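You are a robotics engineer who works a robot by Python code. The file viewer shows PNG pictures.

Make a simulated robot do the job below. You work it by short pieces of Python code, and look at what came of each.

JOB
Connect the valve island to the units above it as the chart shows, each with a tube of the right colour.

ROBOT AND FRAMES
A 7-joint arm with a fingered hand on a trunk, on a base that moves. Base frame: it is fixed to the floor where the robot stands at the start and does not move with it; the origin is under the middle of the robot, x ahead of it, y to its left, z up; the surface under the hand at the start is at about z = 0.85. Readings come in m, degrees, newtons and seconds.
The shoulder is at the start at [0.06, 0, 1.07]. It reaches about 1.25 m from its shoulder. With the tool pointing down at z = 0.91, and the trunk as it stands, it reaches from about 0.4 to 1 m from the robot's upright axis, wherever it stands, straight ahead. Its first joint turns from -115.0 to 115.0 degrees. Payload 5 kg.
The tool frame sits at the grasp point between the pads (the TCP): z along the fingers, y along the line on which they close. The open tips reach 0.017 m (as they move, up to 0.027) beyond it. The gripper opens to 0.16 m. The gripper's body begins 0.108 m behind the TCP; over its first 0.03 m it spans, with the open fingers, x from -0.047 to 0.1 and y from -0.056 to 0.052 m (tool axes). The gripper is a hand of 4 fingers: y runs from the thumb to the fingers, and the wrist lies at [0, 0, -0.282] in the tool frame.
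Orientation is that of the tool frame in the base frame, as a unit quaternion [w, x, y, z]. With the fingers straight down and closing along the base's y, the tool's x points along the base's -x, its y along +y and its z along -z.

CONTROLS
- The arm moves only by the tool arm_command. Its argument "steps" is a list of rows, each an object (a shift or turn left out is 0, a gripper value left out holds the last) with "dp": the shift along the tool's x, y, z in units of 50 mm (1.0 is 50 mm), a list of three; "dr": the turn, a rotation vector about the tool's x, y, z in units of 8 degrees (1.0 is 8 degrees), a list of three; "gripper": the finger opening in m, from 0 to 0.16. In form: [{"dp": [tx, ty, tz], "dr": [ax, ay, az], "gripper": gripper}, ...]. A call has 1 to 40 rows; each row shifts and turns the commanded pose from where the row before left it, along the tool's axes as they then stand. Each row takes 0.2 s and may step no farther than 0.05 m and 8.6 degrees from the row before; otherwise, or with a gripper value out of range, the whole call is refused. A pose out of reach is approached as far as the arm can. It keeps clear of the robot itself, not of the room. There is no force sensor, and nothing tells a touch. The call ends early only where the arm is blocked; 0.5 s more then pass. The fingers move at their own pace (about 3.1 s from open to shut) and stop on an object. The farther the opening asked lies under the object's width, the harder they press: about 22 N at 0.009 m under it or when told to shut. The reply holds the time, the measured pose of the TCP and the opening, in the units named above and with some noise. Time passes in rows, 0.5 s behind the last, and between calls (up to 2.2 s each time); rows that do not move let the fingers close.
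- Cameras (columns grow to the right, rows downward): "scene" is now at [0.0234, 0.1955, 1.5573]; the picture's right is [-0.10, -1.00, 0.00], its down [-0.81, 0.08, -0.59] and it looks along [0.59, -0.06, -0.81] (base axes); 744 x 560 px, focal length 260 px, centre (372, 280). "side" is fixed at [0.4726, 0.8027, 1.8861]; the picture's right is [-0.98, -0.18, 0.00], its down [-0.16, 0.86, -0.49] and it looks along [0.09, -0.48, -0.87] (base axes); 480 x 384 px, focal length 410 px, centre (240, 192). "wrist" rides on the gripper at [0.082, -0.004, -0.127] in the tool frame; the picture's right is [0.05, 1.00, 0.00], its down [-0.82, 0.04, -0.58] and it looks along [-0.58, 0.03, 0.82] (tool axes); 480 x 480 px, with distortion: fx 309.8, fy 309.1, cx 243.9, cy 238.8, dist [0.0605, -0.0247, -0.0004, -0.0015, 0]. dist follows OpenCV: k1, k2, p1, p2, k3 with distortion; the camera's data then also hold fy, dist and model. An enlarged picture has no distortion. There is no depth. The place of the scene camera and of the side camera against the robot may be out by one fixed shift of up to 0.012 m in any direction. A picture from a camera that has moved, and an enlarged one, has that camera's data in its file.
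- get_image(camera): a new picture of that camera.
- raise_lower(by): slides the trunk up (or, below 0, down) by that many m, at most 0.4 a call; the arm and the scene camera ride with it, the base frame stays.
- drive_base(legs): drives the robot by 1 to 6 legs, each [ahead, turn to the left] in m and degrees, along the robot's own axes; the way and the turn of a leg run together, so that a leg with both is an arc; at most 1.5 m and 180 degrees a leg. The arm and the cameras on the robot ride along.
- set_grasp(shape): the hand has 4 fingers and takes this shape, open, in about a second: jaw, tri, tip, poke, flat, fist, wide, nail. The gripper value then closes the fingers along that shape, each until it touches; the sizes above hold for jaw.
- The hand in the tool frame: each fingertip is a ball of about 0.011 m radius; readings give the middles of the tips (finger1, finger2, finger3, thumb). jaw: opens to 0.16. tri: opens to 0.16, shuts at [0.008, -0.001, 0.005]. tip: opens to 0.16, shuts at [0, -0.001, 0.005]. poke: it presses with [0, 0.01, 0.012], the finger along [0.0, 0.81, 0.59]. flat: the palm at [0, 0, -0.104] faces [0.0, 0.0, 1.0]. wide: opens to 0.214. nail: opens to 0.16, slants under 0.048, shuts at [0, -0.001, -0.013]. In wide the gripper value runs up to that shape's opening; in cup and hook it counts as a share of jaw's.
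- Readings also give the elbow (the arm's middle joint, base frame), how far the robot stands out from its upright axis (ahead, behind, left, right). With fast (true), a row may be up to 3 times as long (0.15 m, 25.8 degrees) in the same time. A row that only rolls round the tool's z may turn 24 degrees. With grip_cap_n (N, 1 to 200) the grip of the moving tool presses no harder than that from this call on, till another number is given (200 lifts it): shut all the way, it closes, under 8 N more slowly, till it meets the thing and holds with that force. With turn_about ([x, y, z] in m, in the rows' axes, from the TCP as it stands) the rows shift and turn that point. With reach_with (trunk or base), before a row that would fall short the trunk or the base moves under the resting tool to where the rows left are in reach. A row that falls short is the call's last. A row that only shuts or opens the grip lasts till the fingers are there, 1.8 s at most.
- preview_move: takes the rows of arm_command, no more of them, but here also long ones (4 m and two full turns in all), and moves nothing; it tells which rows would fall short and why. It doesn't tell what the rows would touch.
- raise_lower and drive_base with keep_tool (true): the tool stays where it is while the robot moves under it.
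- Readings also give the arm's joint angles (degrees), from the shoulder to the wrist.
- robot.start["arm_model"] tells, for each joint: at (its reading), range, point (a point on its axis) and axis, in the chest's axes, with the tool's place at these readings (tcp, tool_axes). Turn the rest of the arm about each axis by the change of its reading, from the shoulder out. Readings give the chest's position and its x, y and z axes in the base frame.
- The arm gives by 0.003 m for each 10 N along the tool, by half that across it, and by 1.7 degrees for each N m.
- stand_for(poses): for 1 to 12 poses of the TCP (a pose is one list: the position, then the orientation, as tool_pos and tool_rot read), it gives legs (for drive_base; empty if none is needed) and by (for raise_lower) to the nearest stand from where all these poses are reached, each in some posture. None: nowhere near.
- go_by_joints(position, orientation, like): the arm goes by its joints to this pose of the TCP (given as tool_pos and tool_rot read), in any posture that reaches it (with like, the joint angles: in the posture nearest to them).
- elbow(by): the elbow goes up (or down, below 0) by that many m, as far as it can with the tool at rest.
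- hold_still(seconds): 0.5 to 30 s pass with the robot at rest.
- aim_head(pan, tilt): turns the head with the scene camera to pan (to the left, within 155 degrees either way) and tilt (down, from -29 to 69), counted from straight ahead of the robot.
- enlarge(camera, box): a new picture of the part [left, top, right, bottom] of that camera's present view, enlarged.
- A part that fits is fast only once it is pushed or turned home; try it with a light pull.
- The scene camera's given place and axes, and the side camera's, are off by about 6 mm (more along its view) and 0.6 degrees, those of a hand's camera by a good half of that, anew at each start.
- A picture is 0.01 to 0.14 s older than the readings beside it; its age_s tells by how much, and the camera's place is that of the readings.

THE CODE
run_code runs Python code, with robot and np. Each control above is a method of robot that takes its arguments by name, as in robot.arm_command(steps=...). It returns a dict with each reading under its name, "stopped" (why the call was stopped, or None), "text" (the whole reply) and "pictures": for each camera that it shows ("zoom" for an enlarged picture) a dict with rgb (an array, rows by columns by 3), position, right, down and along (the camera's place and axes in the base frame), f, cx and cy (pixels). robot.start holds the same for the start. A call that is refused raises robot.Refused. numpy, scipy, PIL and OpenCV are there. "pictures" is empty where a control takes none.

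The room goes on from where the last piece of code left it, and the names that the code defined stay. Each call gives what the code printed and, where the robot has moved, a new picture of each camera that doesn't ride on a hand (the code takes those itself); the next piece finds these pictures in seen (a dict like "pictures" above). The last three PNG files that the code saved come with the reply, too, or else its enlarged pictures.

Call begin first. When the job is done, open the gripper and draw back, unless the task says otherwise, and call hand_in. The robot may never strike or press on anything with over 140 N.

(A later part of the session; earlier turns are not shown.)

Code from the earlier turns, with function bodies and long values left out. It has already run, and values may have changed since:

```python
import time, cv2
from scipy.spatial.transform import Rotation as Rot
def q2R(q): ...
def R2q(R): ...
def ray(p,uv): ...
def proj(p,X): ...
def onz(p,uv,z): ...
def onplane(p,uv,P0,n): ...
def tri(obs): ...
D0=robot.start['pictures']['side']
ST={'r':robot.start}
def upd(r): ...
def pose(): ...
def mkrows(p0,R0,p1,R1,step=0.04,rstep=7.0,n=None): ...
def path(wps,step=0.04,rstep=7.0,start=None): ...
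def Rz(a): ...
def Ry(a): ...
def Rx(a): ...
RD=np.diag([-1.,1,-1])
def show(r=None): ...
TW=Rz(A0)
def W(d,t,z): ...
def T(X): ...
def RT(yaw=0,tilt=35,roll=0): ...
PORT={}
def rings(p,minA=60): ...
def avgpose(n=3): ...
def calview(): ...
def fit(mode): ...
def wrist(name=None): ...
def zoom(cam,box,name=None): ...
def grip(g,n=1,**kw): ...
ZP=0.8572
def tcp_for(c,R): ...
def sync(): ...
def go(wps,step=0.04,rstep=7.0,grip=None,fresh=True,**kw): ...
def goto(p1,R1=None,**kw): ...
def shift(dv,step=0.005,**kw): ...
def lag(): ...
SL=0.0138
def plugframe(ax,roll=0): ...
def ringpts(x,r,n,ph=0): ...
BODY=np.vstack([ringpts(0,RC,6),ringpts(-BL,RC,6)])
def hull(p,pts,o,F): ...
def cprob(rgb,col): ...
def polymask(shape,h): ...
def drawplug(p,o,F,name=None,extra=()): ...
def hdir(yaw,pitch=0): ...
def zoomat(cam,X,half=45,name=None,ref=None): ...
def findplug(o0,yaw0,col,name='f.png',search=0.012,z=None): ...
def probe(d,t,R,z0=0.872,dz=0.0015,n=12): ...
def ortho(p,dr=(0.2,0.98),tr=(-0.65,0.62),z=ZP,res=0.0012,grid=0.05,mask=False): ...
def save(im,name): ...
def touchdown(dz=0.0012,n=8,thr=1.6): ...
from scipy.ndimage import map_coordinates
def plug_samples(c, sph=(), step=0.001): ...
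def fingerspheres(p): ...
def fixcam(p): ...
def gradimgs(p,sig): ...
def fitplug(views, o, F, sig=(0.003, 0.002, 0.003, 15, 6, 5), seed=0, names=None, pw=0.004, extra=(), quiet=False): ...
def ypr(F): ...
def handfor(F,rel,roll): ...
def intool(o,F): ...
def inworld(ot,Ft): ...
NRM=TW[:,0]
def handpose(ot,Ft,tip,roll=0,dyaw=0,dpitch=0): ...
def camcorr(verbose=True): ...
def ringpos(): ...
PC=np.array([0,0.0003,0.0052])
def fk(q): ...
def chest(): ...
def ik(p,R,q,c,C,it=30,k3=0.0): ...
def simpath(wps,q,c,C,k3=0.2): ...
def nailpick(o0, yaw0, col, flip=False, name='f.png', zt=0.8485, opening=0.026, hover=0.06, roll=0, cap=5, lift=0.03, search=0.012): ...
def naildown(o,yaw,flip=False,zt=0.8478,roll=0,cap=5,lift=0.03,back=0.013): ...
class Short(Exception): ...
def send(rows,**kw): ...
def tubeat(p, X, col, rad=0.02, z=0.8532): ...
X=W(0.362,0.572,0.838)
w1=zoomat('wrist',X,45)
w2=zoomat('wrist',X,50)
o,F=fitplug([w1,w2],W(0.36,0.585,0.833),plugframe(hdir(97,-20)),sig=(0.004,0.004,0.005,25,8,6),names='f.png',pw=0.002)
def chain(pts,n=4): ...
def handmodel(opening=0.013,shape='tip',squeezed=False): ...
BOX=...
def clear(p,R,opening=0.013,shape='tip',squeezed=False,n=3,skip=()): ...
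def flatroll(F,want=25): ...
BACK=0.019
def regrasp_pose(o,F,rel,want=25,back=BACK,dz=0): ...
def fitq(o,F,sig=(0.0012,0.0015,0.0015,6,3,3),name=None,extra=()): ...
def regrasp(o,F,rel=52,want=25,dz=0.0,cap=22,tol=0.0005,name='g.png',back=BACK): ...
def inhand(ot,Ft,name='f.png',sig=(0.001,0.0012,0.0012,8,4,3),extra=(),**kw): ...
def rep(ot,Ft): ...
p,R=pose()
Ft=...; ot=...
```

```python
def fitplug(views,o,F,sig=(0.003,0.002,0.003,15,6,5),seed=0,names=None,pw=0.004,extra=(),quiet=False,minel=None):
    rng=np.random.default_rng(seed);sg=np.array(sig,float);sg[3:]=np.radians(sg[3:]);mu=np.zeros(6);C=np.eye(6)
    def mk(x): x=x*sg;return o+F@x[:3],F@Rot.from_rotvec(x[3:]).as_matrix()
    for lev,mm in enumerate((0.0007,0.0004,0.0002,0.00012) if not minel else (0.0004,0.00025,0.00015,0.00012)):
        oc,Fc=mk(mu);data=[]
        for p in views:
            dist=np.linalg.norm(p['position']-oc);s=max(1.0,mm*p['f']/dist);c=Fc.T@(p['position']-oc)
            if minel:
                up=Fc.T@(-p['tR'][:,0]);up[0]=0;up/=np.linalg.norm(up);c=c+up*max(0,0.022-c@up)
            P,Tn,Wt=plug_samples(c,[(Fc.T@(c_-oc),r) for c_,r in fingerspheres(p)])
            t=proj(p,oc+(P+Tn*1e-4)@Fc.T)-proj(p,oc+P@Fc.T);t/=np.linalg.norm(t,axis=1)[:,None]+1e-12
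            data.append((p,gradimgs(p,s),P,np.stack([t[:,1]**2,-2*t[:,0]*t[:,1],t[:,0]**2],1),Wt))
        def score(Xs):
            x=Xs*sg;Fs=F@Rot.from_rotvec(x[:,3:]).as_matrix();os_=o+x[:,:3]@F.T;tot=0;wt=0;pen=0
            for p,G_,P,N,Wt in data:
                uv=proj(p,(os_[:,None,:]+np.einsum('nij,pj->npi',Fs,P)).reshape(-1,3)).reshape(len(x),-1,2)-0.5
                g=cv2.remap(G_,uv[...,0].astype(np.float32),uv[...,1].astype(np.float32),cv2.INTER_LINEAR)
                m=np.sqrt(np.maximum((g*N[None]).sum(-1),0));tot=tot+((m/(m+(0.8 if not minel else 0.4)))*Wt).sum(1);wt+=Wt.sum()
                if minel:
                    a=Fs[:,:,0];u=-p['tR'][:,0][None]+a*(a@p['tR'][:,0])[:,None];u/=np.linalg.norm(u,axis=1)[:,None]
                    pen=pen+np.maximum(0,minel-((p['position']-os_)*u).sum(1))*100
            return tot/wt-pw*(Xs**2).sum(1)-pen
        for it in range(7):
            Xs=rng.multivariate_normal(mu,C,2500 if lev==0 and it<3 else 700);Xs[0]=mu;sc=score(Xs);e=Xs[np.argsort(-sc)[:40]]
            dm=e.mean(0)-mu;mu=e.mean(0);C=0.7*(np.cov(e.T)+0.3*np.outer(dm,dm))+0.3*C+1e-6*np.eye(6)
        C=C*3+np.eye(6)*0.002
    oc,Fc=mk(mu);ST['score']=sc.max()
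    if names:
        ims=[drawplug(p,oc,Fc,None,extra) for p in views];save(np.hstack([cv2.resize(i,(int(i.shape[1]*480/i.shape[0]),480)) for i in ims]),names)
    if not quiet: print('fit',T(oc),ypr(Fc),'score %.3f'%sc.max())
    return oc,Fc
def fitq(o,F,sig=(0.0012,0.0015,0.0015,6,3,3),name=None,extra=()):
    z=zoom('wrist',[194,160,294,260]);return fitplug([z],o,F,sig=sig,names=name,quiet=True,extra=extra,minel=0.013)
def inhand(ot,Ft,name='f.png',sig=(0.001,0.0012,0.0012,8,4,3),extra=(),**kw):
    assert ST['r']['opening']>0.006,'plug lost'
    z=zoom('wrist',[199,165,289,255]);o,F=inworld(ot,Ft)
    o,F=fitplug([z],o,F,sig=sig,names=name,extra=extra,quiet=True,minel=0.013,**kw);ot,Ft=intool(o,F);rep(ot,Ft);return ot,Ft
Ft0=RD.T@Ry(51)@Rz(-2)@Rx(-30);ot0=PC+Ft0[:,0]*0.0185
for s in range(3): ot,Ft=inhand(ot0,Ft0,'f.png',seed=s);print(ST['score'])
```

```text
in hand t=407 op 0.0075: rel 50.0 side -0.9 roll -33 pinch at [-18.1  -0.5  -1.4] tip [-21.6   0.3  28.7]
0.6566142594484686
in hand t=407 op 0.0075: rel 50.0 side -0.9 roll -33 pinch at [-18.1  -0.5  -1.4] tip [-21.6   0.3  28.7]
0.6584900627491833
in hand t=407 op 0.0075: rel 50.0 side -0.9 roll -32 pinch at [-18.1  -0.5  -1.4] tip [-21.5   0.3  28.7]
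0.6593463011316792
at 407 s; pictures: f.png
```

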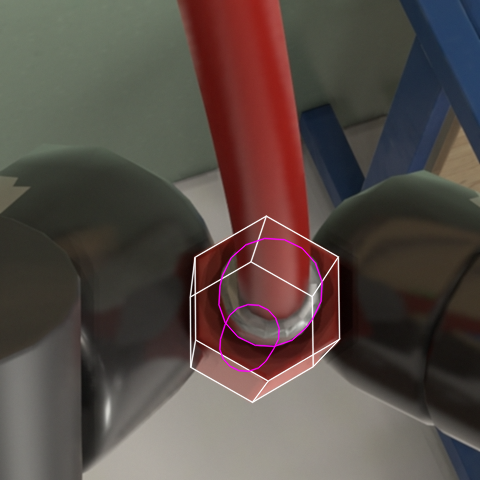

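```python
k='SANDER'
goto(W(0.45,0.45,0.97),RT(50,45,25),step=0.025,rstep=6);show()
r=upd(robot.raise_lower(by=-0.15,keep_tool=True));show()
p1,R1=handpose(ot,Ft,PORT[k]-NRM*0.08,roll=25);p2,R2=handpose(ot,Ft,PORT[k]-NRM*0.012,roll=25)
print(simpath([(p1,R1),(p2,R2)],ST['r']['joint angles'],*chest(),k3=0))
go([(p1,R1)],step=0.025,rstep=6);goto(p2,R2,step=0.015);show()
ot,Ft=inhand(ot,Ft,'f.png',extra=[PORT[k]])
cc=camcorr();o,F=inworld(ot,Ft);print('tip-port',(T(o+cc+F[:,0]*SL-PORT[k])*1000).round(1),ypr(F))
zs=zoomat('side',PORT[k]-NRM*0.02,32,'z1.png')
```

```text
clock 409.7; tool_pos [0.3054, 0.5559, 0.9707]; tool_rot [0.203, -0.424, 0.8, 0.373]; opening 0.0075; joint angles [27.5, 16.1, 57.5, 113.4, 47.9, 30.6, -141.8]; elbow [0.0445, 0.0149, 1.3529]; chest position [-0.179, -0.0055, 0.88]; 
clock 411.0; tool_pos [0.3051, 0.5562, 0.9711]; tool_rot [0.203, -0.425, 0.799, 0.373]; opening 0.0075; joint angles [27.1, 12.0, 55.6, 109.9, 47.0, 36.4, -137.6]; elbow [0.0109, 0.023, 1.3168]; chest position [-0.1783, -0.0045, 0.8339]; 
[(array([-11.,   6.,  14., 108., -18.,  12., -40.]), 12, np.float64(0.0)), (array([ -8.,  13.,  15., 100., -16.,  14., -45.]), 13, np.float64(0.0))]
clock 414.9; tool_pos [0.5359, 0.5007, 1.0174]; tool_rot [0.381, -0.039, 0.888, 0.255]; opening 0.0074; joint angles [-4.8, 12.7, 19.3, 99.8, -20.5, 14.2, -40.6]; elbow [0.0157, 0.0773, 1.3093]; chest position [-0.1785, -0.0046, 0.8339]; 
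in hand t=415 op 0.0074: rel 48.7 side -0.6 roll -32 pinch at [-17.9  -0.3  -1.3] tip [-21.9   0.2  28.2]
rings ['P'] corr [0.57 0.   0.99] res 0.03
tip-port [-15.   -1.9   1.8] [-0.5  1.1 -7.4]
at 416 s; pictures: scene, side, f.png, z1.png
```

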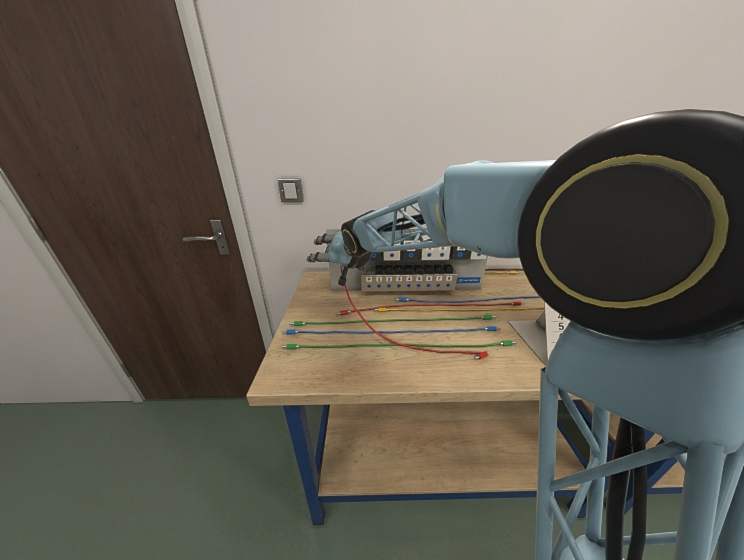

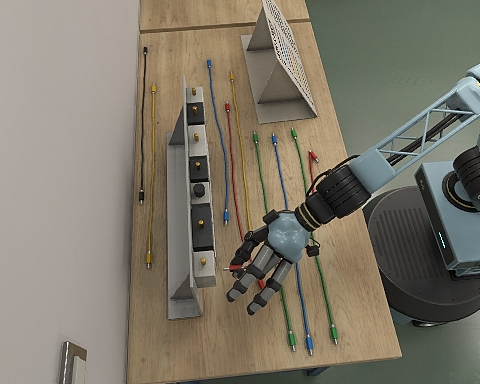

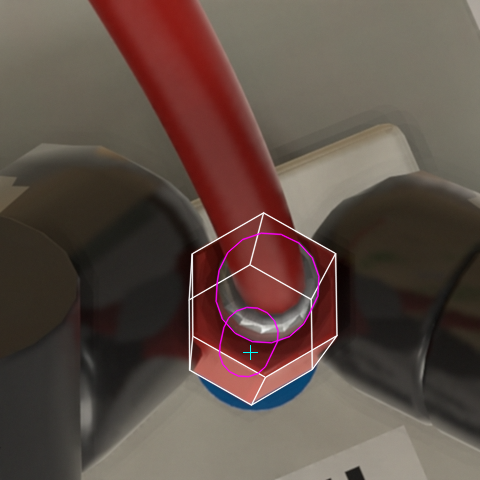

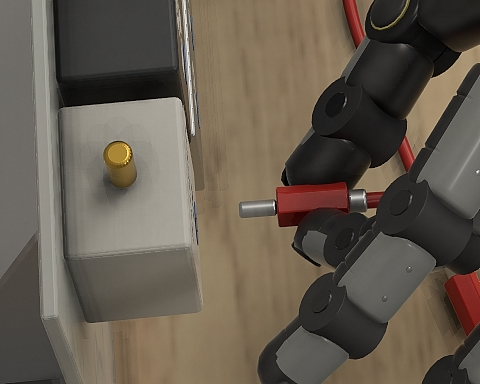

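```python
LT=TW[:,1];UP=np.array([0,0,1.])
def blueness(p):
    im=cv2.GaussianBlur(p['rgb'].astype(np.float32),(0,0),1.0)+3
    return (im[...,2]-im[...,0])/(im[...,2]+im[...,0])
def ringfit(z,k,o=None,F=None,R0=0.0084,rng=0.003):
    a=np.radians(np.arange(0,360,4));U=np.cos(a)[:,None]*LT+np.sin(a)[:,None]*UP;B=blueness(z);c=np.zeros(2)
    for rg,st,w_ in ((rng,0.0002,0.0005),(0.0004,0.00005,0.0003)):
        C=PORT[k]+c[0]*LT+c[1]*UP;P=C+U*R0;vis=np.ones(len(a),bool)
        if o is not None:
            uv=proj(z,P);m=polymask(B.shape,hull(z,BODY,o,F))>0.5
            for cc_,r in fingerspheres(z):
                u,v=proj(z,cc_);cv2.circle(m.view(np.uint8),(int(u),int(v)),int(r*z['f']/((cc_-z['position'])@z['along'])),1,-1)
            m=cv2.dilate(m.astype(np.uint8),np.ones((11,11),np.uint8))
            vis=map_coordinates(m,[uv[:,1],uv[:,0]],order=0,cval=1)==0
        if vis.sum()<6: return None,0,0
        g=np.arange(-rg,rg+1e-9,st);gx,gz=[x.ravel() for x in np.meshgrid(g,g)];D=gx[:,None]*LT+gz[:,None]*UP
        def sm(r):
            uv=proj(z,(C+U[vis][None]*r+D[:,None,:]).reshape(-1,3))-0.5
            return map_coordinates(B,[uv[:,1],uv[:,0]],order=1,mode='nearest').reshape(len(D),-1)
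        sc=(sm(R0-w_)-sm(R0+w_)).mean(1)-0.01*(((gx+c[0])**2+(gz+c[1])**2)/0.001**2);j=np.argmax(sc);c=c+[gx[j],gz[j]]
    return PORT[k]+c[0]*LT+c[1]*UP,int(vis.sum()),round(float(sc[j]),2)
zP=zoomat('wrist',PORT['P'],40)
for R0 in (0.0078,0.008,0.0082,0.0084,0.0086,0.0088): print(R0,ringfit(zP,'P',R0=R0)[1:],end=' ')
print()
def measure(k,ot,Ft,name='f.png',fit=True):
    assert ST['r']['opening']>0.006,'plug lost'
    z=zoom('wrist',[199,170,289,260]);o,F=inworld(ot,Ft)
    if fit: o,F=fitplug([z],o,F,sig=(0.0007,0.0008,0.0008,4,2,2),quiet=True,minel=0.013);ot,Ft=intool(o,F)
    C,n,sc=ringfit(z,k,o,F,R0=RR0)
    if C is None or sc<0.12: C=PORT[k]
    e=T(o+F[:,0]*SL-C)*1000
    a=np.radians(np.arange(0,360,30));drawplug(z,o,F,name,[C+RR0*(np.cos(x)*LT+np.sin(x)*UP) for x in a])
    print(' tip-port',e.round(1),'ypr',ypr(F),'ring',(T(C-PORT[k])*1000).round(1)[1:],n,sc,'lag',lag()[0].round(1),'fit %.2f'%ST['score'])
    return ot,Ft,e/1000
RR0=0.0083
ot,Ft,e=measure(k,ot,Ft)
shift(W(-0.004-e[0],-e[1],-e[2]))
for i in range(4):
    ot,Ft,e=measure(k,ot,Ft)
    if np.hypot(e[1],e[2])<0.0005: break
    shift(W(0,-e[1],-e[2])*0.8)
rep(ot,Ft)
zs=zoomat('side',PORT[k]-NRM*0.02,32,'z1.png')
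```

```text
0.0078 (90, 0.54) 0.008 (90, 0.7) 0.0082 (90, 0.55) 0.0084 (90, 0.32) 0.0086 (90, 0.25) 0.0088 (90, 0.22) 
 tip-port [-15.6  -3.    2.3] ypr [-0.8  1.5 -7.8] ring [ 1.  -1.3] 21 0.66 lag [-3.4 -1.4  0.4] fit 0.72
 tip-port [-1.8 -0.2  1.4] ypr [-1.1  3.  -7.8] ring [ 1.1 -2.1] 29 0.56 lag [-1.  -1.3  0.3] fit 0.72
 tip-port [-2.8 -0.1  0.4] ypr [-1.2  3.2 -7.7] ring [ 1.3 -2.9] 34 0.47 lag [-1.9 -1.1 -0.6] fit 0.73
in hand t=418 op 0.0076: rel 46.6 side -0.5 roll -33 pinch at [-17.7  -0.1  -1.3] tip [-22.6   0.2  27.2]
at 418 s; pictures: scene, side, f.png, z1.png
```

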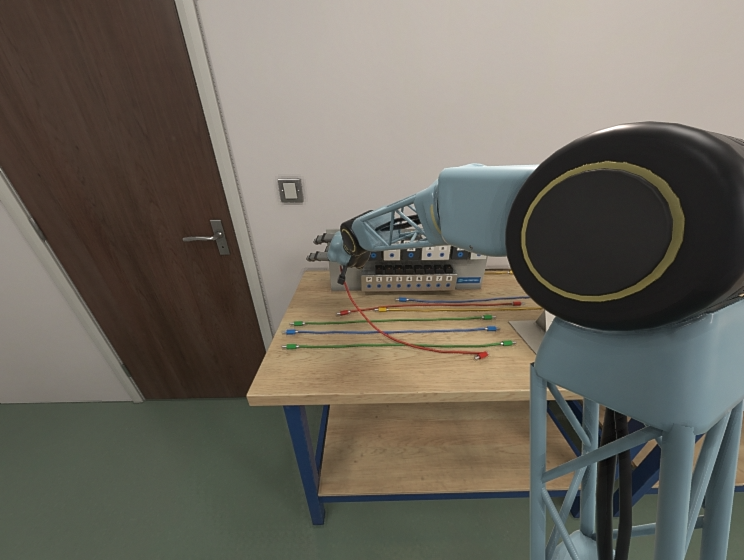

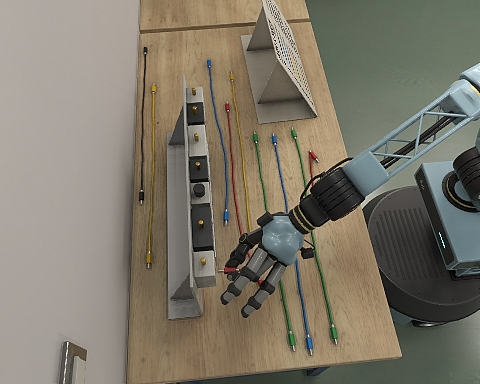

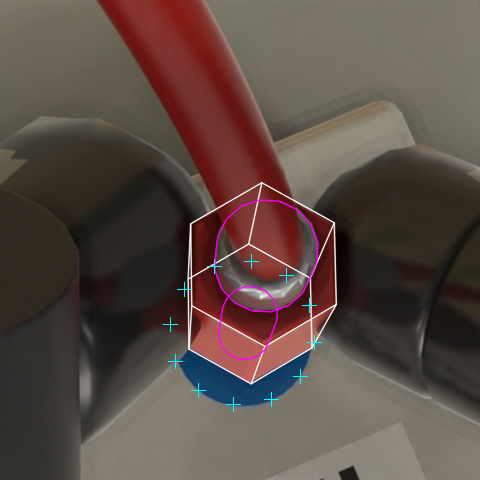

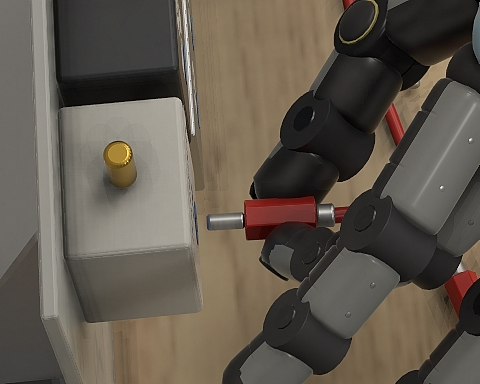

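```python
RR0=0.008
ot,Ft,e=measure(k,ot,Ft)
shift(W(0.007,-e[1],-e[2]),step=0.002)
ot,Ft,e=measure(k,ot,Ft,'f1.png');rep(ot,Ft)
zs=zoomat('side',PORT[k]-NRM*0.02,32,'z1.png')
```

```text
tip-port [-2.9 -0.   0.1] ypr [-1.2  3.2 -7.8] ring [ 1.1 -2.6] 35 0.54 lag [-1.9 -1.1 -0.6] fit 0.73
 tip-port [ 3.2 -0.   0.3] ypr [-1.9  4.6 -7.3] ring [ 1.5 -1.3] 34 0.54 lag [-2.6 -0.4  0.4] fit 0.72
in hand t=419 op 0.0076: rel 45.1 side -0.5 roll -32 pinch at [-17.5  -0.1  -1.3] tip [-23.    0.2  26.5]
at 419 s; pictures: scene, side, f.png, f1.png, z1.png
```

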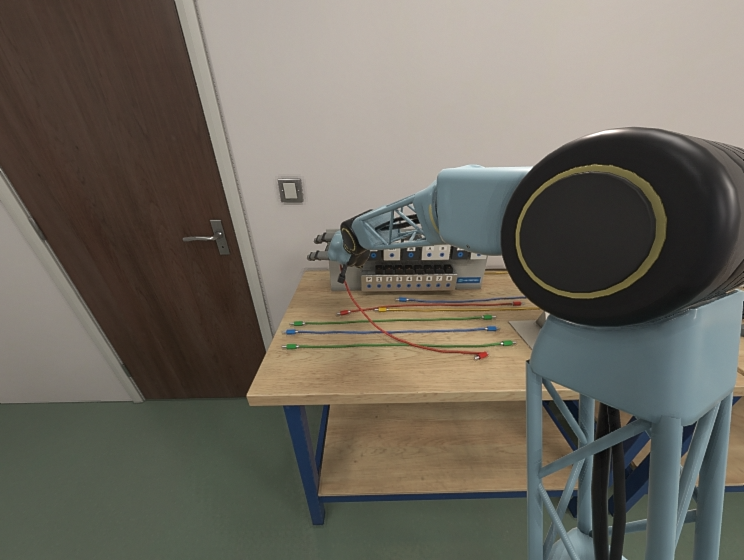

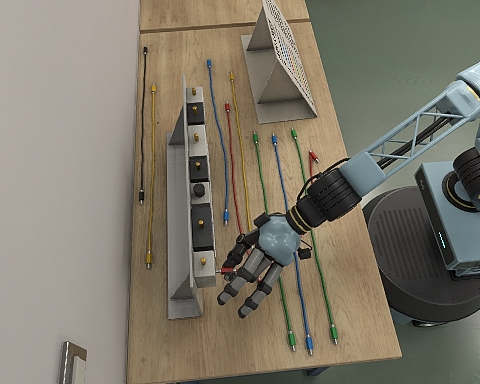

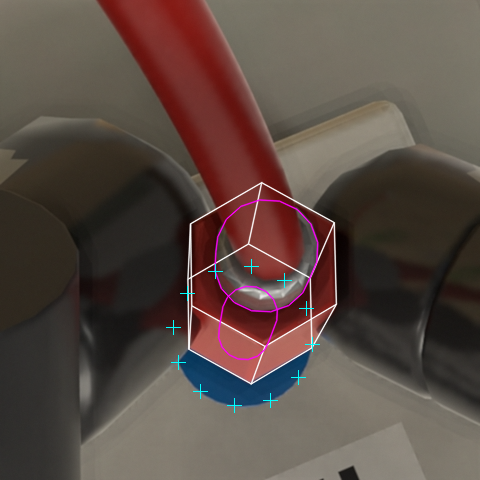

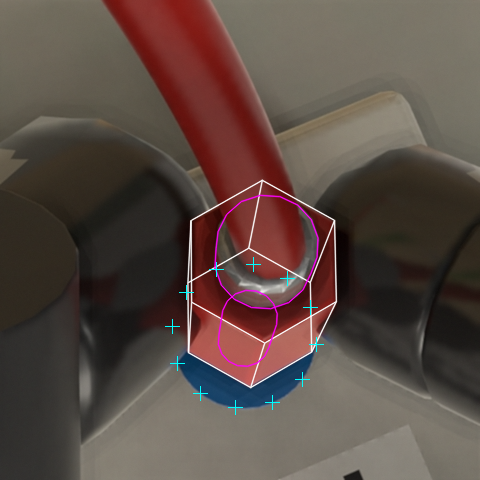

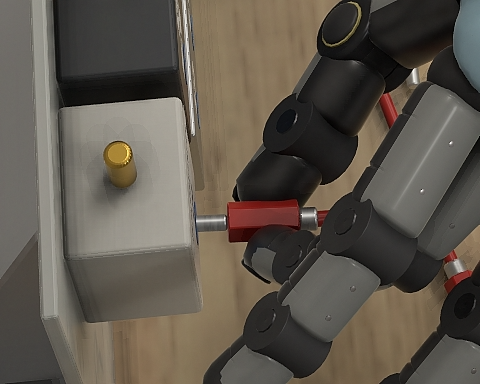

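```python
for i in range(6):
    o,F=inworld(ot,Ft);a=T(F[:,0])
    lat=np.array([0,a[1],a[2]])*0.03*0.7-np.array([0,e[1],e[2]])*0.5
    shift(W(0.003,lat[1],lat[2]),step=0.002)
    ot,Ft,e=measure(k,ot,Ft,'f1.png');rep(ot,Ft)
    if lag()[0][0]<-5.5: break
zs=zoomat('side',PORT[k]-NRM*0.02,32,'z1.png')
```

```text
tip-port [5.6 0.1 0.4] ypr [-2.   2.1 -7.8] ring [ 1.6 -1.9] 30 0.53 lag [-3.3  0.5 -0.3] fit 0.71
in hand t=420 op 0.0073: rel 47.1 side -1.3 roll -33 pinch at [-17.4  -0.1  -1.3] tip [-22.1  -0.3  27.2]
 tip-port [ 7.8 -0.1  0.4] ypr [-1.1  1.7 -8. ] ring [ 0.7 -2.1] 30 0.56 lag [-3.9 -0.3 -0.7] fit 0.73
in hand t=421 op 0.0073: rel 47.9 side -0.8 roll -33 pinch at [-17.2  -0.1  -1.3] tip [-21.8  -0.1  27.3]
 tip-port [ 9.1 -0.   0.5] ypr [-1.   0.6 -8.3] ring [ 1.4 -1.1] 27 0.57 lag [-5.5  0.8  0.5] fit 0.73
in hand t=421 op 0.0075: rel 48.8 side -1.1 roll -33 pinch at [-17.1  -0.   -1.3] tip [-21.3  -0.3  27.6]
at 421 s; pictures: scene, side, f1.png, z1.png
```

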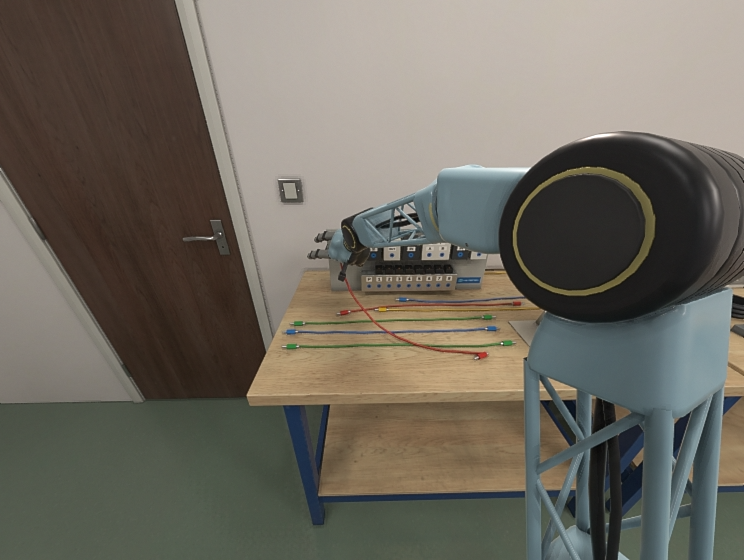

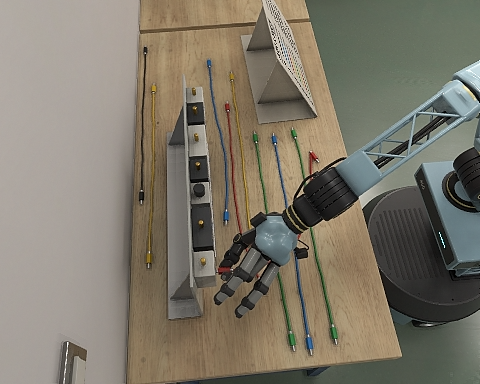

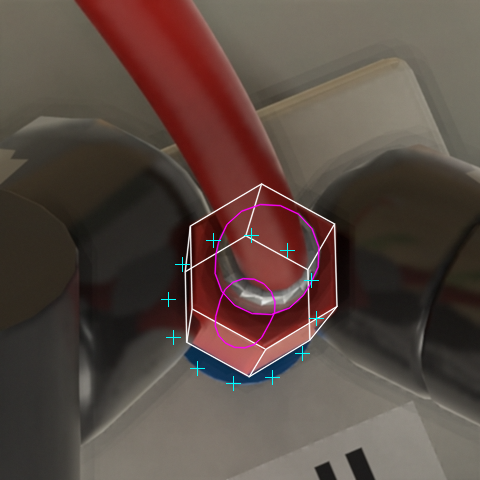

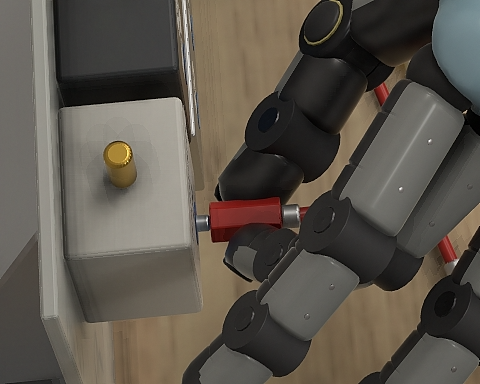

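```python
ims=[]
for i in range(4):
    o,F=inworld(ot,Ft);a=T(F[:,0])
    lat=np.array([0,a[1],a[2]])*0.03*0.5
    shift(W(0.002,lat[1],lat[2]),step=0.002,grip_cap_n=200)
    ot,Ft,e=measure(k,ot,Ft,'f1.png');rep(ot,Ft)
    zs=zoomat('side',PORT[k]-NRM*0.02,32);ims.append(zs['rgb'][160:280,150:330])
    if lag()[0][0]<-9: break
save(cv2.resize(np.hstack(ims),None,fx=1.5,fy=1.5),'z1.png')
```

```text
tip-port [10.6 -0.   0.4] ypr [-1.1  0.8 -8. ] ring [ 0.3 -1.4] 25 0.57 lag [-5.9  0.1 -0.4] fit 0.73
in hand t=422 op 0.0080: rel 48.6 side -1.3 roll -33 pinch at [-16.9  -0.1  -1.5] tip [-21.4  -0.3  27.3]
 tip-port [14.1  0.   0.3] ypr [-0.6 -0.2 -7.9] ring [ 1.4 -0.6] 20 0.56 lag [-4.1  1.2  0.7] fit 0.73
in hand t=423 op 0.0080: rel 49.7 side -1.2 roll -33 pinch at [-16.7  -0.1  -1.5] tip [-20.8  -0.3  27.5]
 tip-port [15.  -0.1  0.3] ypr [-0.5  0.1 -7.3] ring [ 1.1 -1.9] 20 0.53 lag [-5.   1.  -0.8] fit 0.73
in hand t=424 op 0.0080: rel 49.5 side -1.0 roll -32 pinch at [-16.5  -0.   -1.5] tip [-20.8  -0.2  27.3]
 tip-port [15.  -0.1  0.4] ypr [-0.3  0.4 -7.9] ring [ 1.  -1.8] 21 0.51 lag [-6.9  1.  -0.8] fit 0.73
in hand t=424 op 0.0080: rel 49.3 side -0.9 roll -33 pinch at [-16.3  -0.   -1.5] tip [-20.8  -0.1  27.1]
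at 424 s; pictures: scene, side, f1.png, z1.png
```

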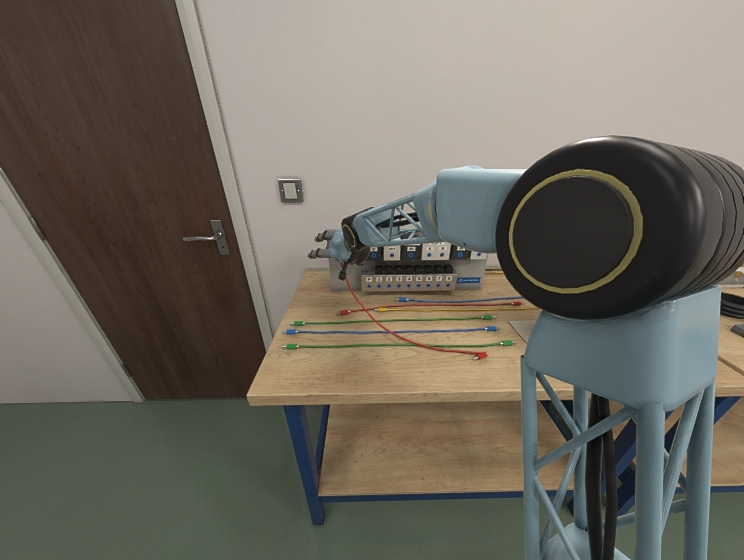

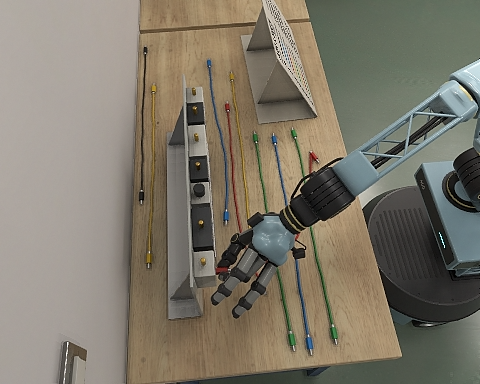

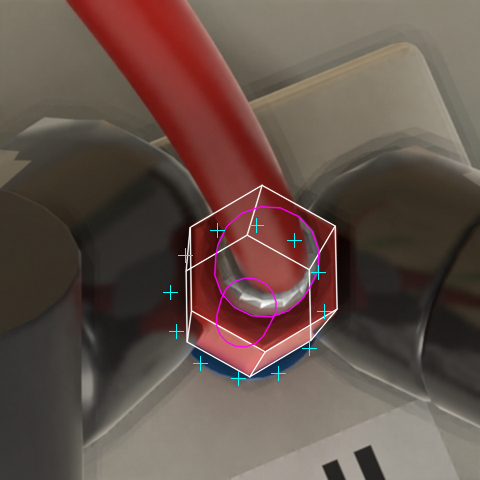

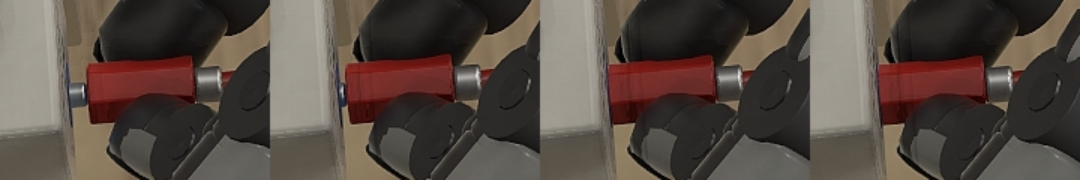

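```python
ims=[]
def sidecrop(k):
    zs=zoomat('side',PORT[k]-NRM*0.02,32,ref=D0);return zs['rgb'][150:290,150:330]
shift(W(-0.007,0,0),step=0.002);print(lag());ims.append(sidecrop(k))
shift(W(0.002,0,0));print(lag())
grip(0.022,1);ims.append(sidecrop(k))
p,R=ST['cmd'];up=np.cross(NRM,R[:,1]);print(T(up))
shift(-NRM*0.012+up*0.012,step=0.006);shift(-NRM*0.04+up*0.04,step=0.02)
upd(robot.hold_still(seconds=2));ims.append(sidecrop(k))
save(cv2.resize(np.hstack(ims),None,fx=1.5,fy=1.5),'z1.png');wv=wrist('w.png')
```

```text
(array([-0.6461,  0.7819, -0.901 ]), array([ 0.0266,  0.1524, -0.0305]))
(array([-2.358,  0.698, -0.901]), array([-0.0221,  0.1922, -0.1759]))
[ 0.     -0.4226  0.9062]
at 431 s; pictures: scene, side, z1.png, w.png
```

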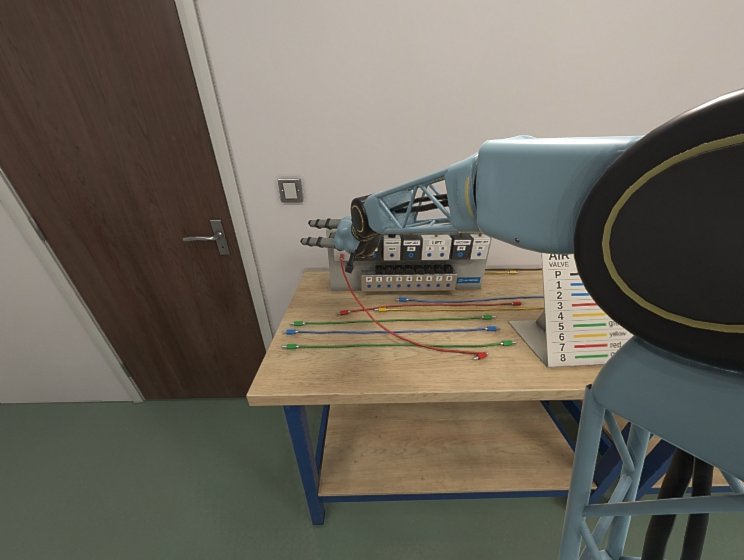

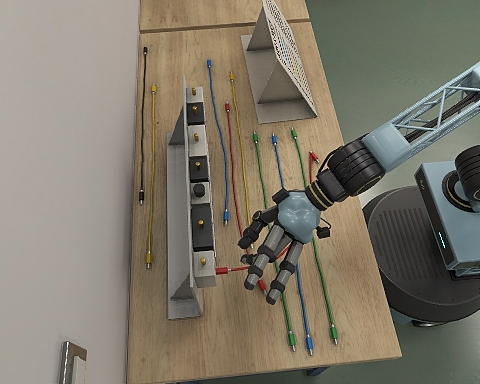

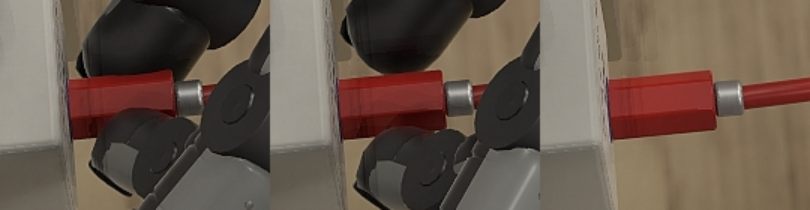

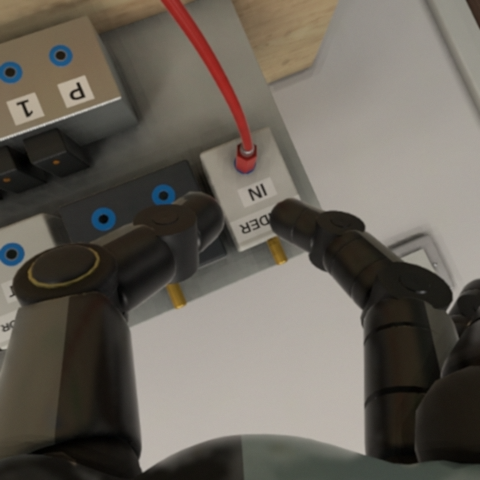

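```python
p,R=pose()
go([(p+W(-0.04,0,0.08),R),(W(0.48,0.25,1.2),RT(0,20))],grip=0.03)
r=upd(robot.raise_lower(by=0.33));show()
go([(W(0.45,0.1,1.32),RT(0,0))])
r=upd(robot.drive_base(legs=[[0,-67],[0.32,0],[0,55]]));print(T(ST['r']['chest position']),ST['r']['robot x, y, heading'],T(pose()[0]));show()
upd(robot.aim_head(pan=0,tilt=40))
upd(robot.set_grasp(shape='jaw'))
goto(W(0.72,-0.48,1.2),RT(-60,0));show()
goto(W(0.78,-0.50,1.0),RT(-90,0));show()
wa=wrist('w.png');save(ortho(wa,(0.7,1.0),(-0.7,-0.38),res=0.0006,grid=0.025,z=0.85),'m1.png')
```

```text
clock 438.2; tool_pos [0.3905, 0.3752, 1.5289]; tool_rot [0.173, -0.135, 0.975, 0.023]; opening 0.0295; joint angles [3.0, 7.1, 30.7, 71.3, -12.6, 84.6, -64.0]; elbow [-0.0299, 0.0537, 1.6515]; chest position [-0.1779, -0.0052, 1.1608]; 
[-0.0513 -0.2472  1.1615] [0.022, -0.251, 4.5] [ 0.5716 -0.3151  1.3214]
clock 447.8; tool_pos [0.6369, -0.1426, 1.3214]; tool_rot [-0.001, -0.044, 0.999, 0.001]; opening 0.0295; joint angles [14.0, 7.8, 22.8, 94.0, -3.0, 78.9, -81.5]; elbow [0.1915, -0.2525, 1.6514]; chest position [0.0199, -0.2517, 1.1615]; 
clock 451.8; tool_pos [0.8254, -0.2571, 1.1996]; tool_rot [-0.001, 0.372, 0.928, -0.003]; opening 0.1591; joint angles [12.1, 31.1, 11.0, 75.4, -6.0, 74.4, -43.0]; elbow [0.3715, -0.2783, 1.5657]; chest position [0.0194, -0.2515, 1.1616]; 
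clock 453.5; tool_pos [0.8904, -0.2614, 1.0012]; tool_rot [0.002, 0.6, 0.8, 0.003]; opening 0.1591; joint angles [7.5, 45.9, 3.5, 74.5, -2.8, 59.4, -15.4]; elbow [0.4682, -0.2654, 1.4806]; chest position [0.0196, -0.2516, 1.1616];
at 453 s; pictures: scene, side, w.png, m1.png
```

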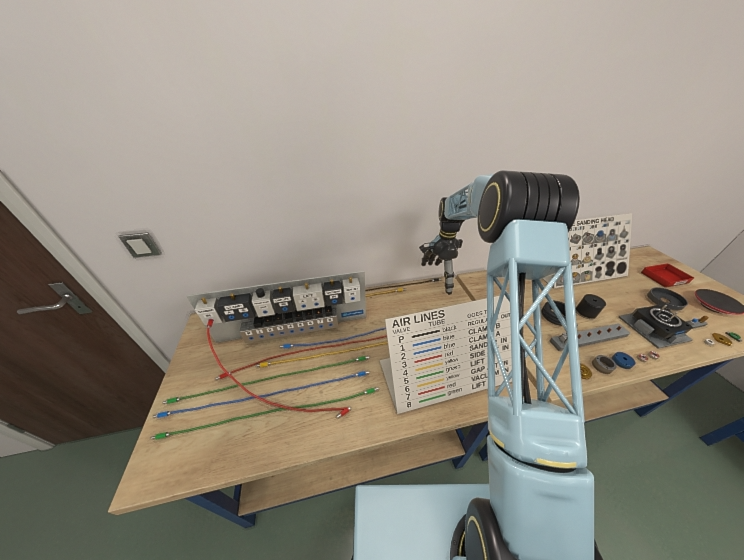

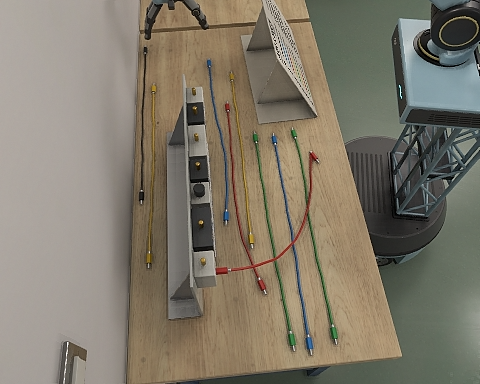

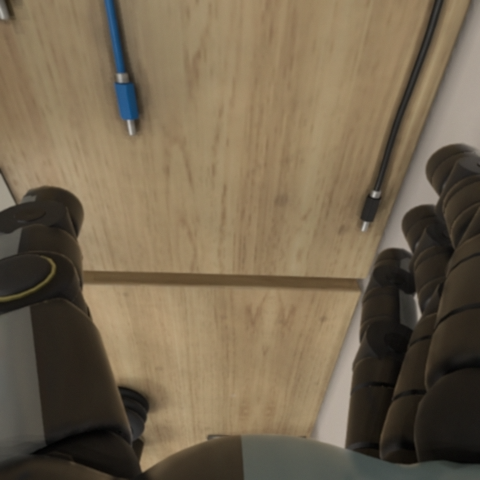

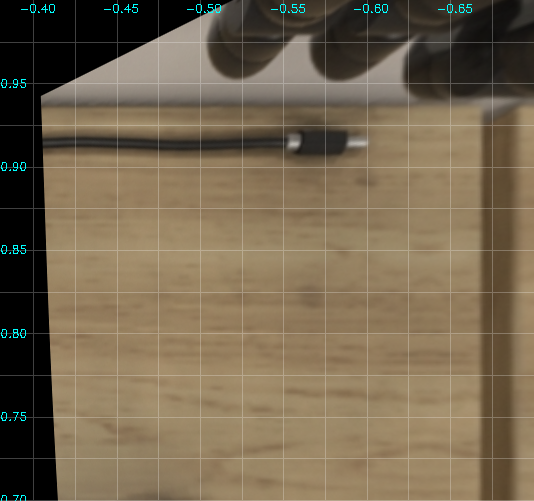

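```python
Rr=RT(-90,0,-3);f2=np.array([0,0.0905,0.006])
def rakepose(d,t,z): return W(d,t,z)-Rr@f2
goto(rakepose(0.915,-0.535,0.93),Rr);goto(rakepose(0.9225,-0.535,0.88),Rr,step=0.01);show();print(lag())
goto(rakepose(0.9225,-0.535,0.8625),Rr,step=0.004);print(lag())
wa=wrist('w.png')
shift(W(-0.03,0,0),step=0.008);print(lag());wa=wrist('w2.png')
```

```text
clock 456.4; tool_pos [0.9499, -0.279, 0.89]; tool_rot [-0.016, 0.601, 0.799, -0.02]; opening 0.1591; joint angles [7.5, 61.9, 2.7, 57.2, -3.6, 63.9, -16.3]; elbow [0.5403, -0.2724, 1.3569]; chest position [0.0201, -0.2516, 1.1615]; 
(array([ 1.441 ,  1.3365, -0.7282]), array([ 0.0874, -0.0665, -0.1525]))
(array([-0.1781, -3.5038, -1.1282]), array([ 0.0874, -0.0665, -0.1525]))
(array([ 1.2335, -1.5249,  1.6718]), array([ 0.0899, -0.0647, -0.061 ]))
at 459 s; pictures: scene, side, w.png, w2.png
```

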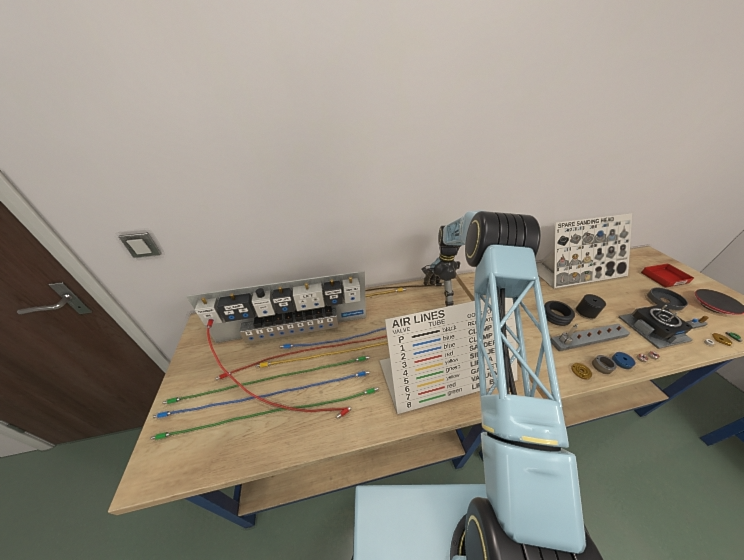

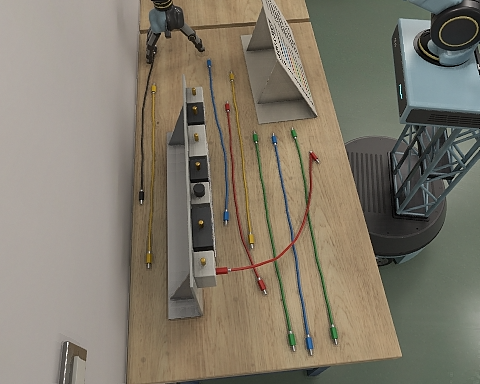

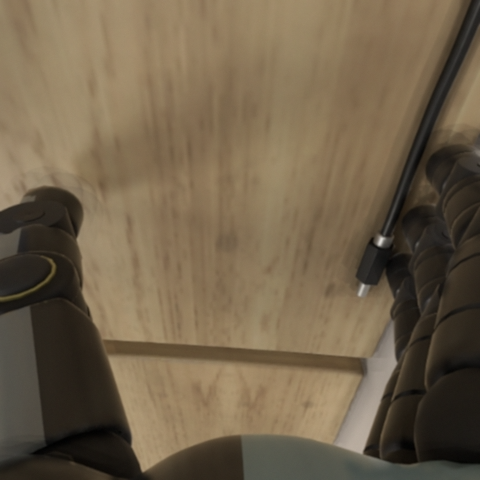

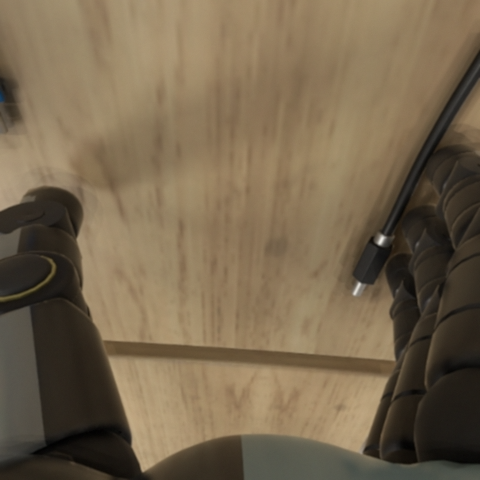

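```python
shift(W(-0.095,0,0),step=0.012)
shift(W(0.008,0,0.0),step=0.008);shift(W(0,0,0.07),step=0.02)
goto(W(0.775,-0.52,0.95),RT(-100,0),grip=0.04)
upd(robot.set_grasp(shape='nail'));grip(0.026,2)
wa=wrist('w.png');save(ortho(wa,(0.65,0.95),(-0.65,-0.33),res=0.0006,grid=0.025),'m1.png')
```

```text
at 469 s; pictures: scene, side, w.png, m1.png
```

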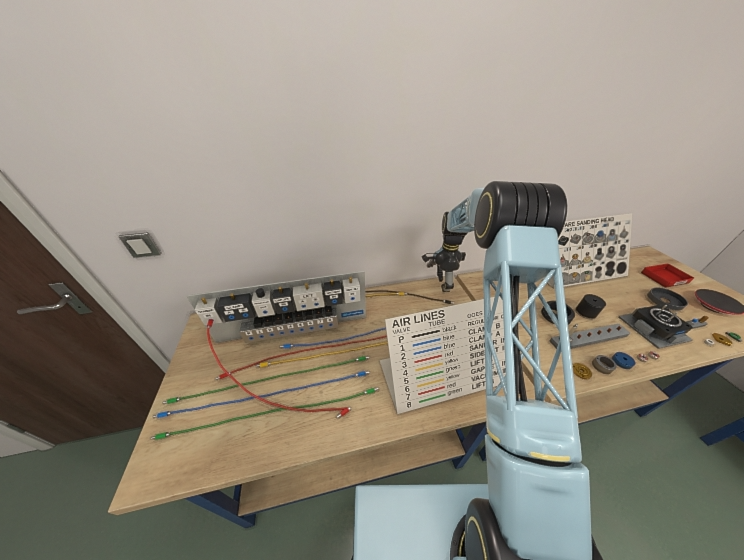

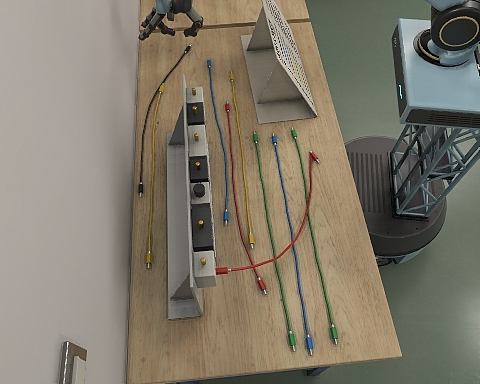

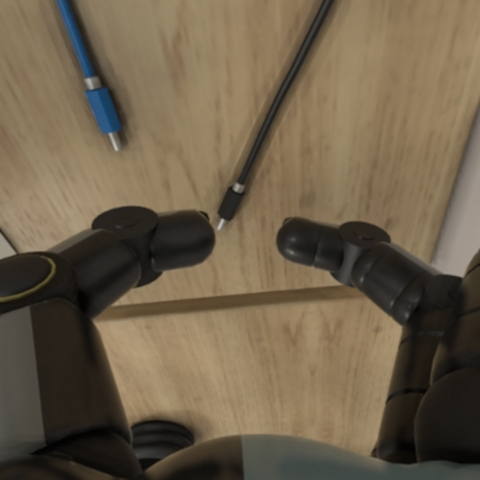

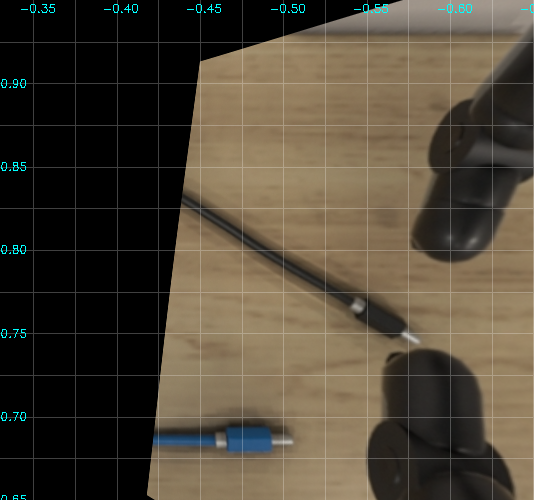

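```python
o,yaw=nailpick(W(0.751,-0.571,ZP),-122,'black')
naildown(o,yaw,lift=0.04)
assert ST['r']['opening']>0.004
go([(W(0.79,-0.55,1.0),RT(-100,10)),(W(0.80,-0.52,1.14),RT(-90,30))],step=0.02)
r=upd(robot.raise_lower(by=0.2));r=upd(robot.raise_lower(by=0.18));show()
```

```text
plug black [ 0.7522 -0.5681  0.8572] yaw -120.5 score 0.39
nail pick: lag [-0.1 -0.6 -0.2] opening 0.0065 0.0064
clock 486.0; tool_pos [0.9123, -0.2741, 1.5197]; tool_rot [0.207, 0.579, 0.773, -0.155]; opening 0.0056; joint angles [-10.5, 40.7, -12.2, 71.7, -24.1, 64.5, -0.8]; elbow [0.4256, -0.1636, 1.8926]; chest position [0.0208, -0.2524, 1.5401];
at 486 s; pictures: scene, side, f.png
```

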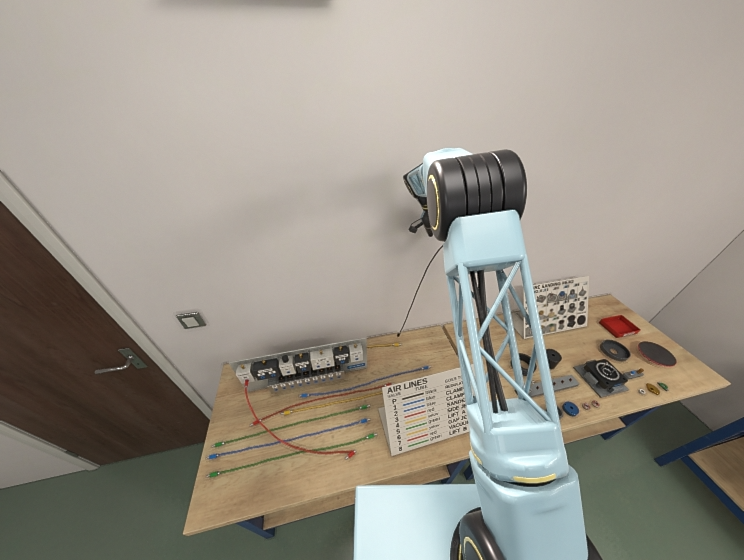

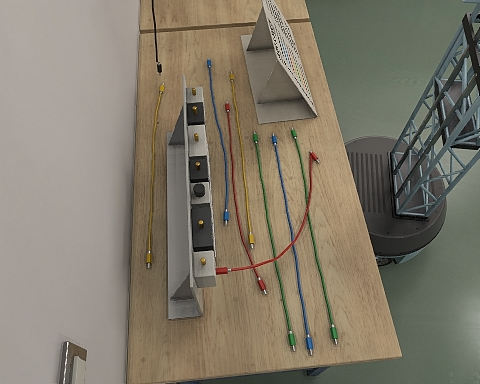

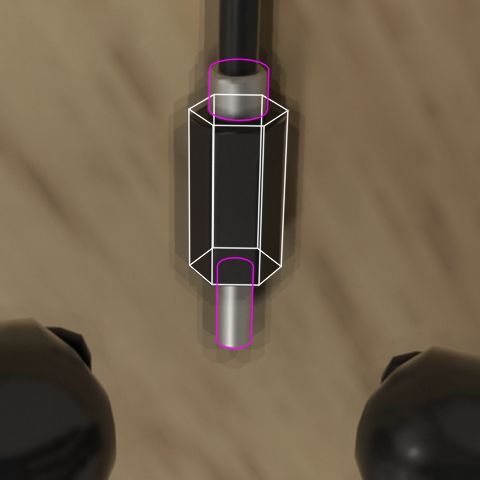

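```python
go([(W(0.66,-0.42,1.53),RT(-90,30)),(W(0.68,-0.18,1.53),RT(-35,30))],step=0.02,rstep=4)
r=upd(robot.raise_lower(by=-0.25,keep_tool=True));show()
go([(W(0.52,0.04,1.53),RT(35,30)),(W(0.36,0.07,1.53),RT(85,30))],step=0.02,rstep=4);show()
upd(robot.hold_still(seconds=2));print(ST['r']['opening'])
```

```text
clock 498.3; tool_pos [0.7035, 0.0167, 1.53]; tool_rot [0.258, 0.158, 0.952, -0.043]; opening 0.006; joint angles [-25.9, 8.4, 2.5, 87.6, -25.9, 66.3, -31.7]; elbow [0.1775, -0.1871, 1.7799]; chest position [0.0198, -0.2515, 1.2916]; 
clock 505.2; tool_pos [0.3253, 0.1668, 1.5323]; tool_rot [-0.162, 0.746, -0.613, -0.203]; opening 0.006; joint angles [-42.9, -13.3, -1.6, 110.1, 26.4, 67.9, -152.3]; elbow [0.0291, -0.3012, 1.7881]; chest position [0.0198, -0.2513, 1.2916]; 
0.0059
at 508 s; pictures: scene, side
```

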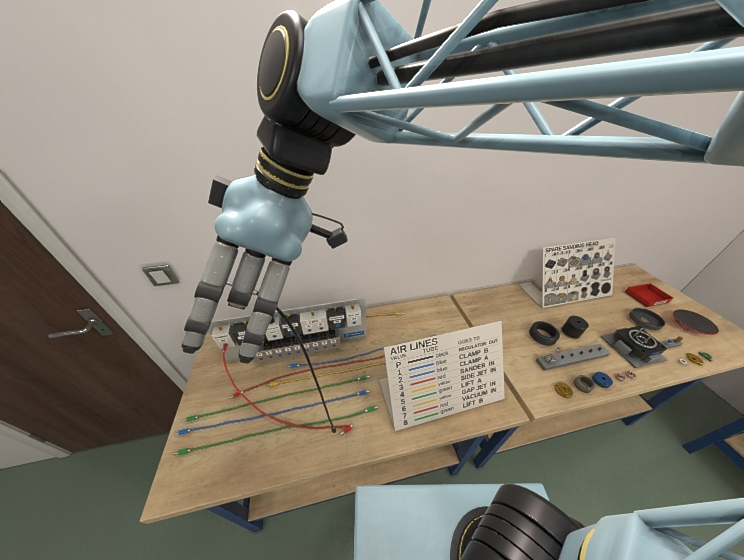

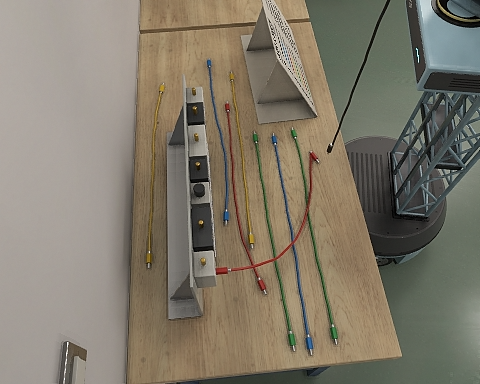

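```python
X,e=tri([(seen['scene'],(334,431)),(seen['side'],(330,148))]);print(T(X),e)
go([(W(0.35,0.07,1.45),RT(88,30)),(W(0.35,0.20,1.33),RT(90,25))],step=0.02)
r=upd(robot.raise_lower(by=-0.16,keep_tool=True));show()
go([(W(0.35,0.42,1.08),RT(90,15)),(W(0.35,0.52,0.93),RT(90,0)),(W(0.35,0.565,0.87),RT(90,0))],step=0.02);show()
wa=wrist('w.png')
```

```text
[ 0.3594 -0.0087  0.9415] [0.0006891419623228603, 0.0006891419623229097]
clock 516.6; tool_pos [0.2804, 0.2905, 1.33]; tool_rot [-0.131, 0.782, -0.585, -0.173]; opening 0.0058; joint angles [-48.8, -2.3, 7.7, 103.8, 20.3, 61.8, -142.6]; elbow [0.0898, -0.225, 1.6344]; chest position [0.0204, -0.2521, 1.1342]; 
clock 523.3; tool_pos [0.1785, 0.6397, 0.8683]; tool_rot [-0.001, 0.8, -0.6, 0.0]; opening 0.005; joint angles [-77.5, 62.4, 4.1, 54.9, -4.3, 62.5, -110.5]; elbow [0.144, 0.2097, 1.3239]; chest position [0.021, -0.2503, 1.1302];
at 523 s; pictures: scene, side, w.png
```

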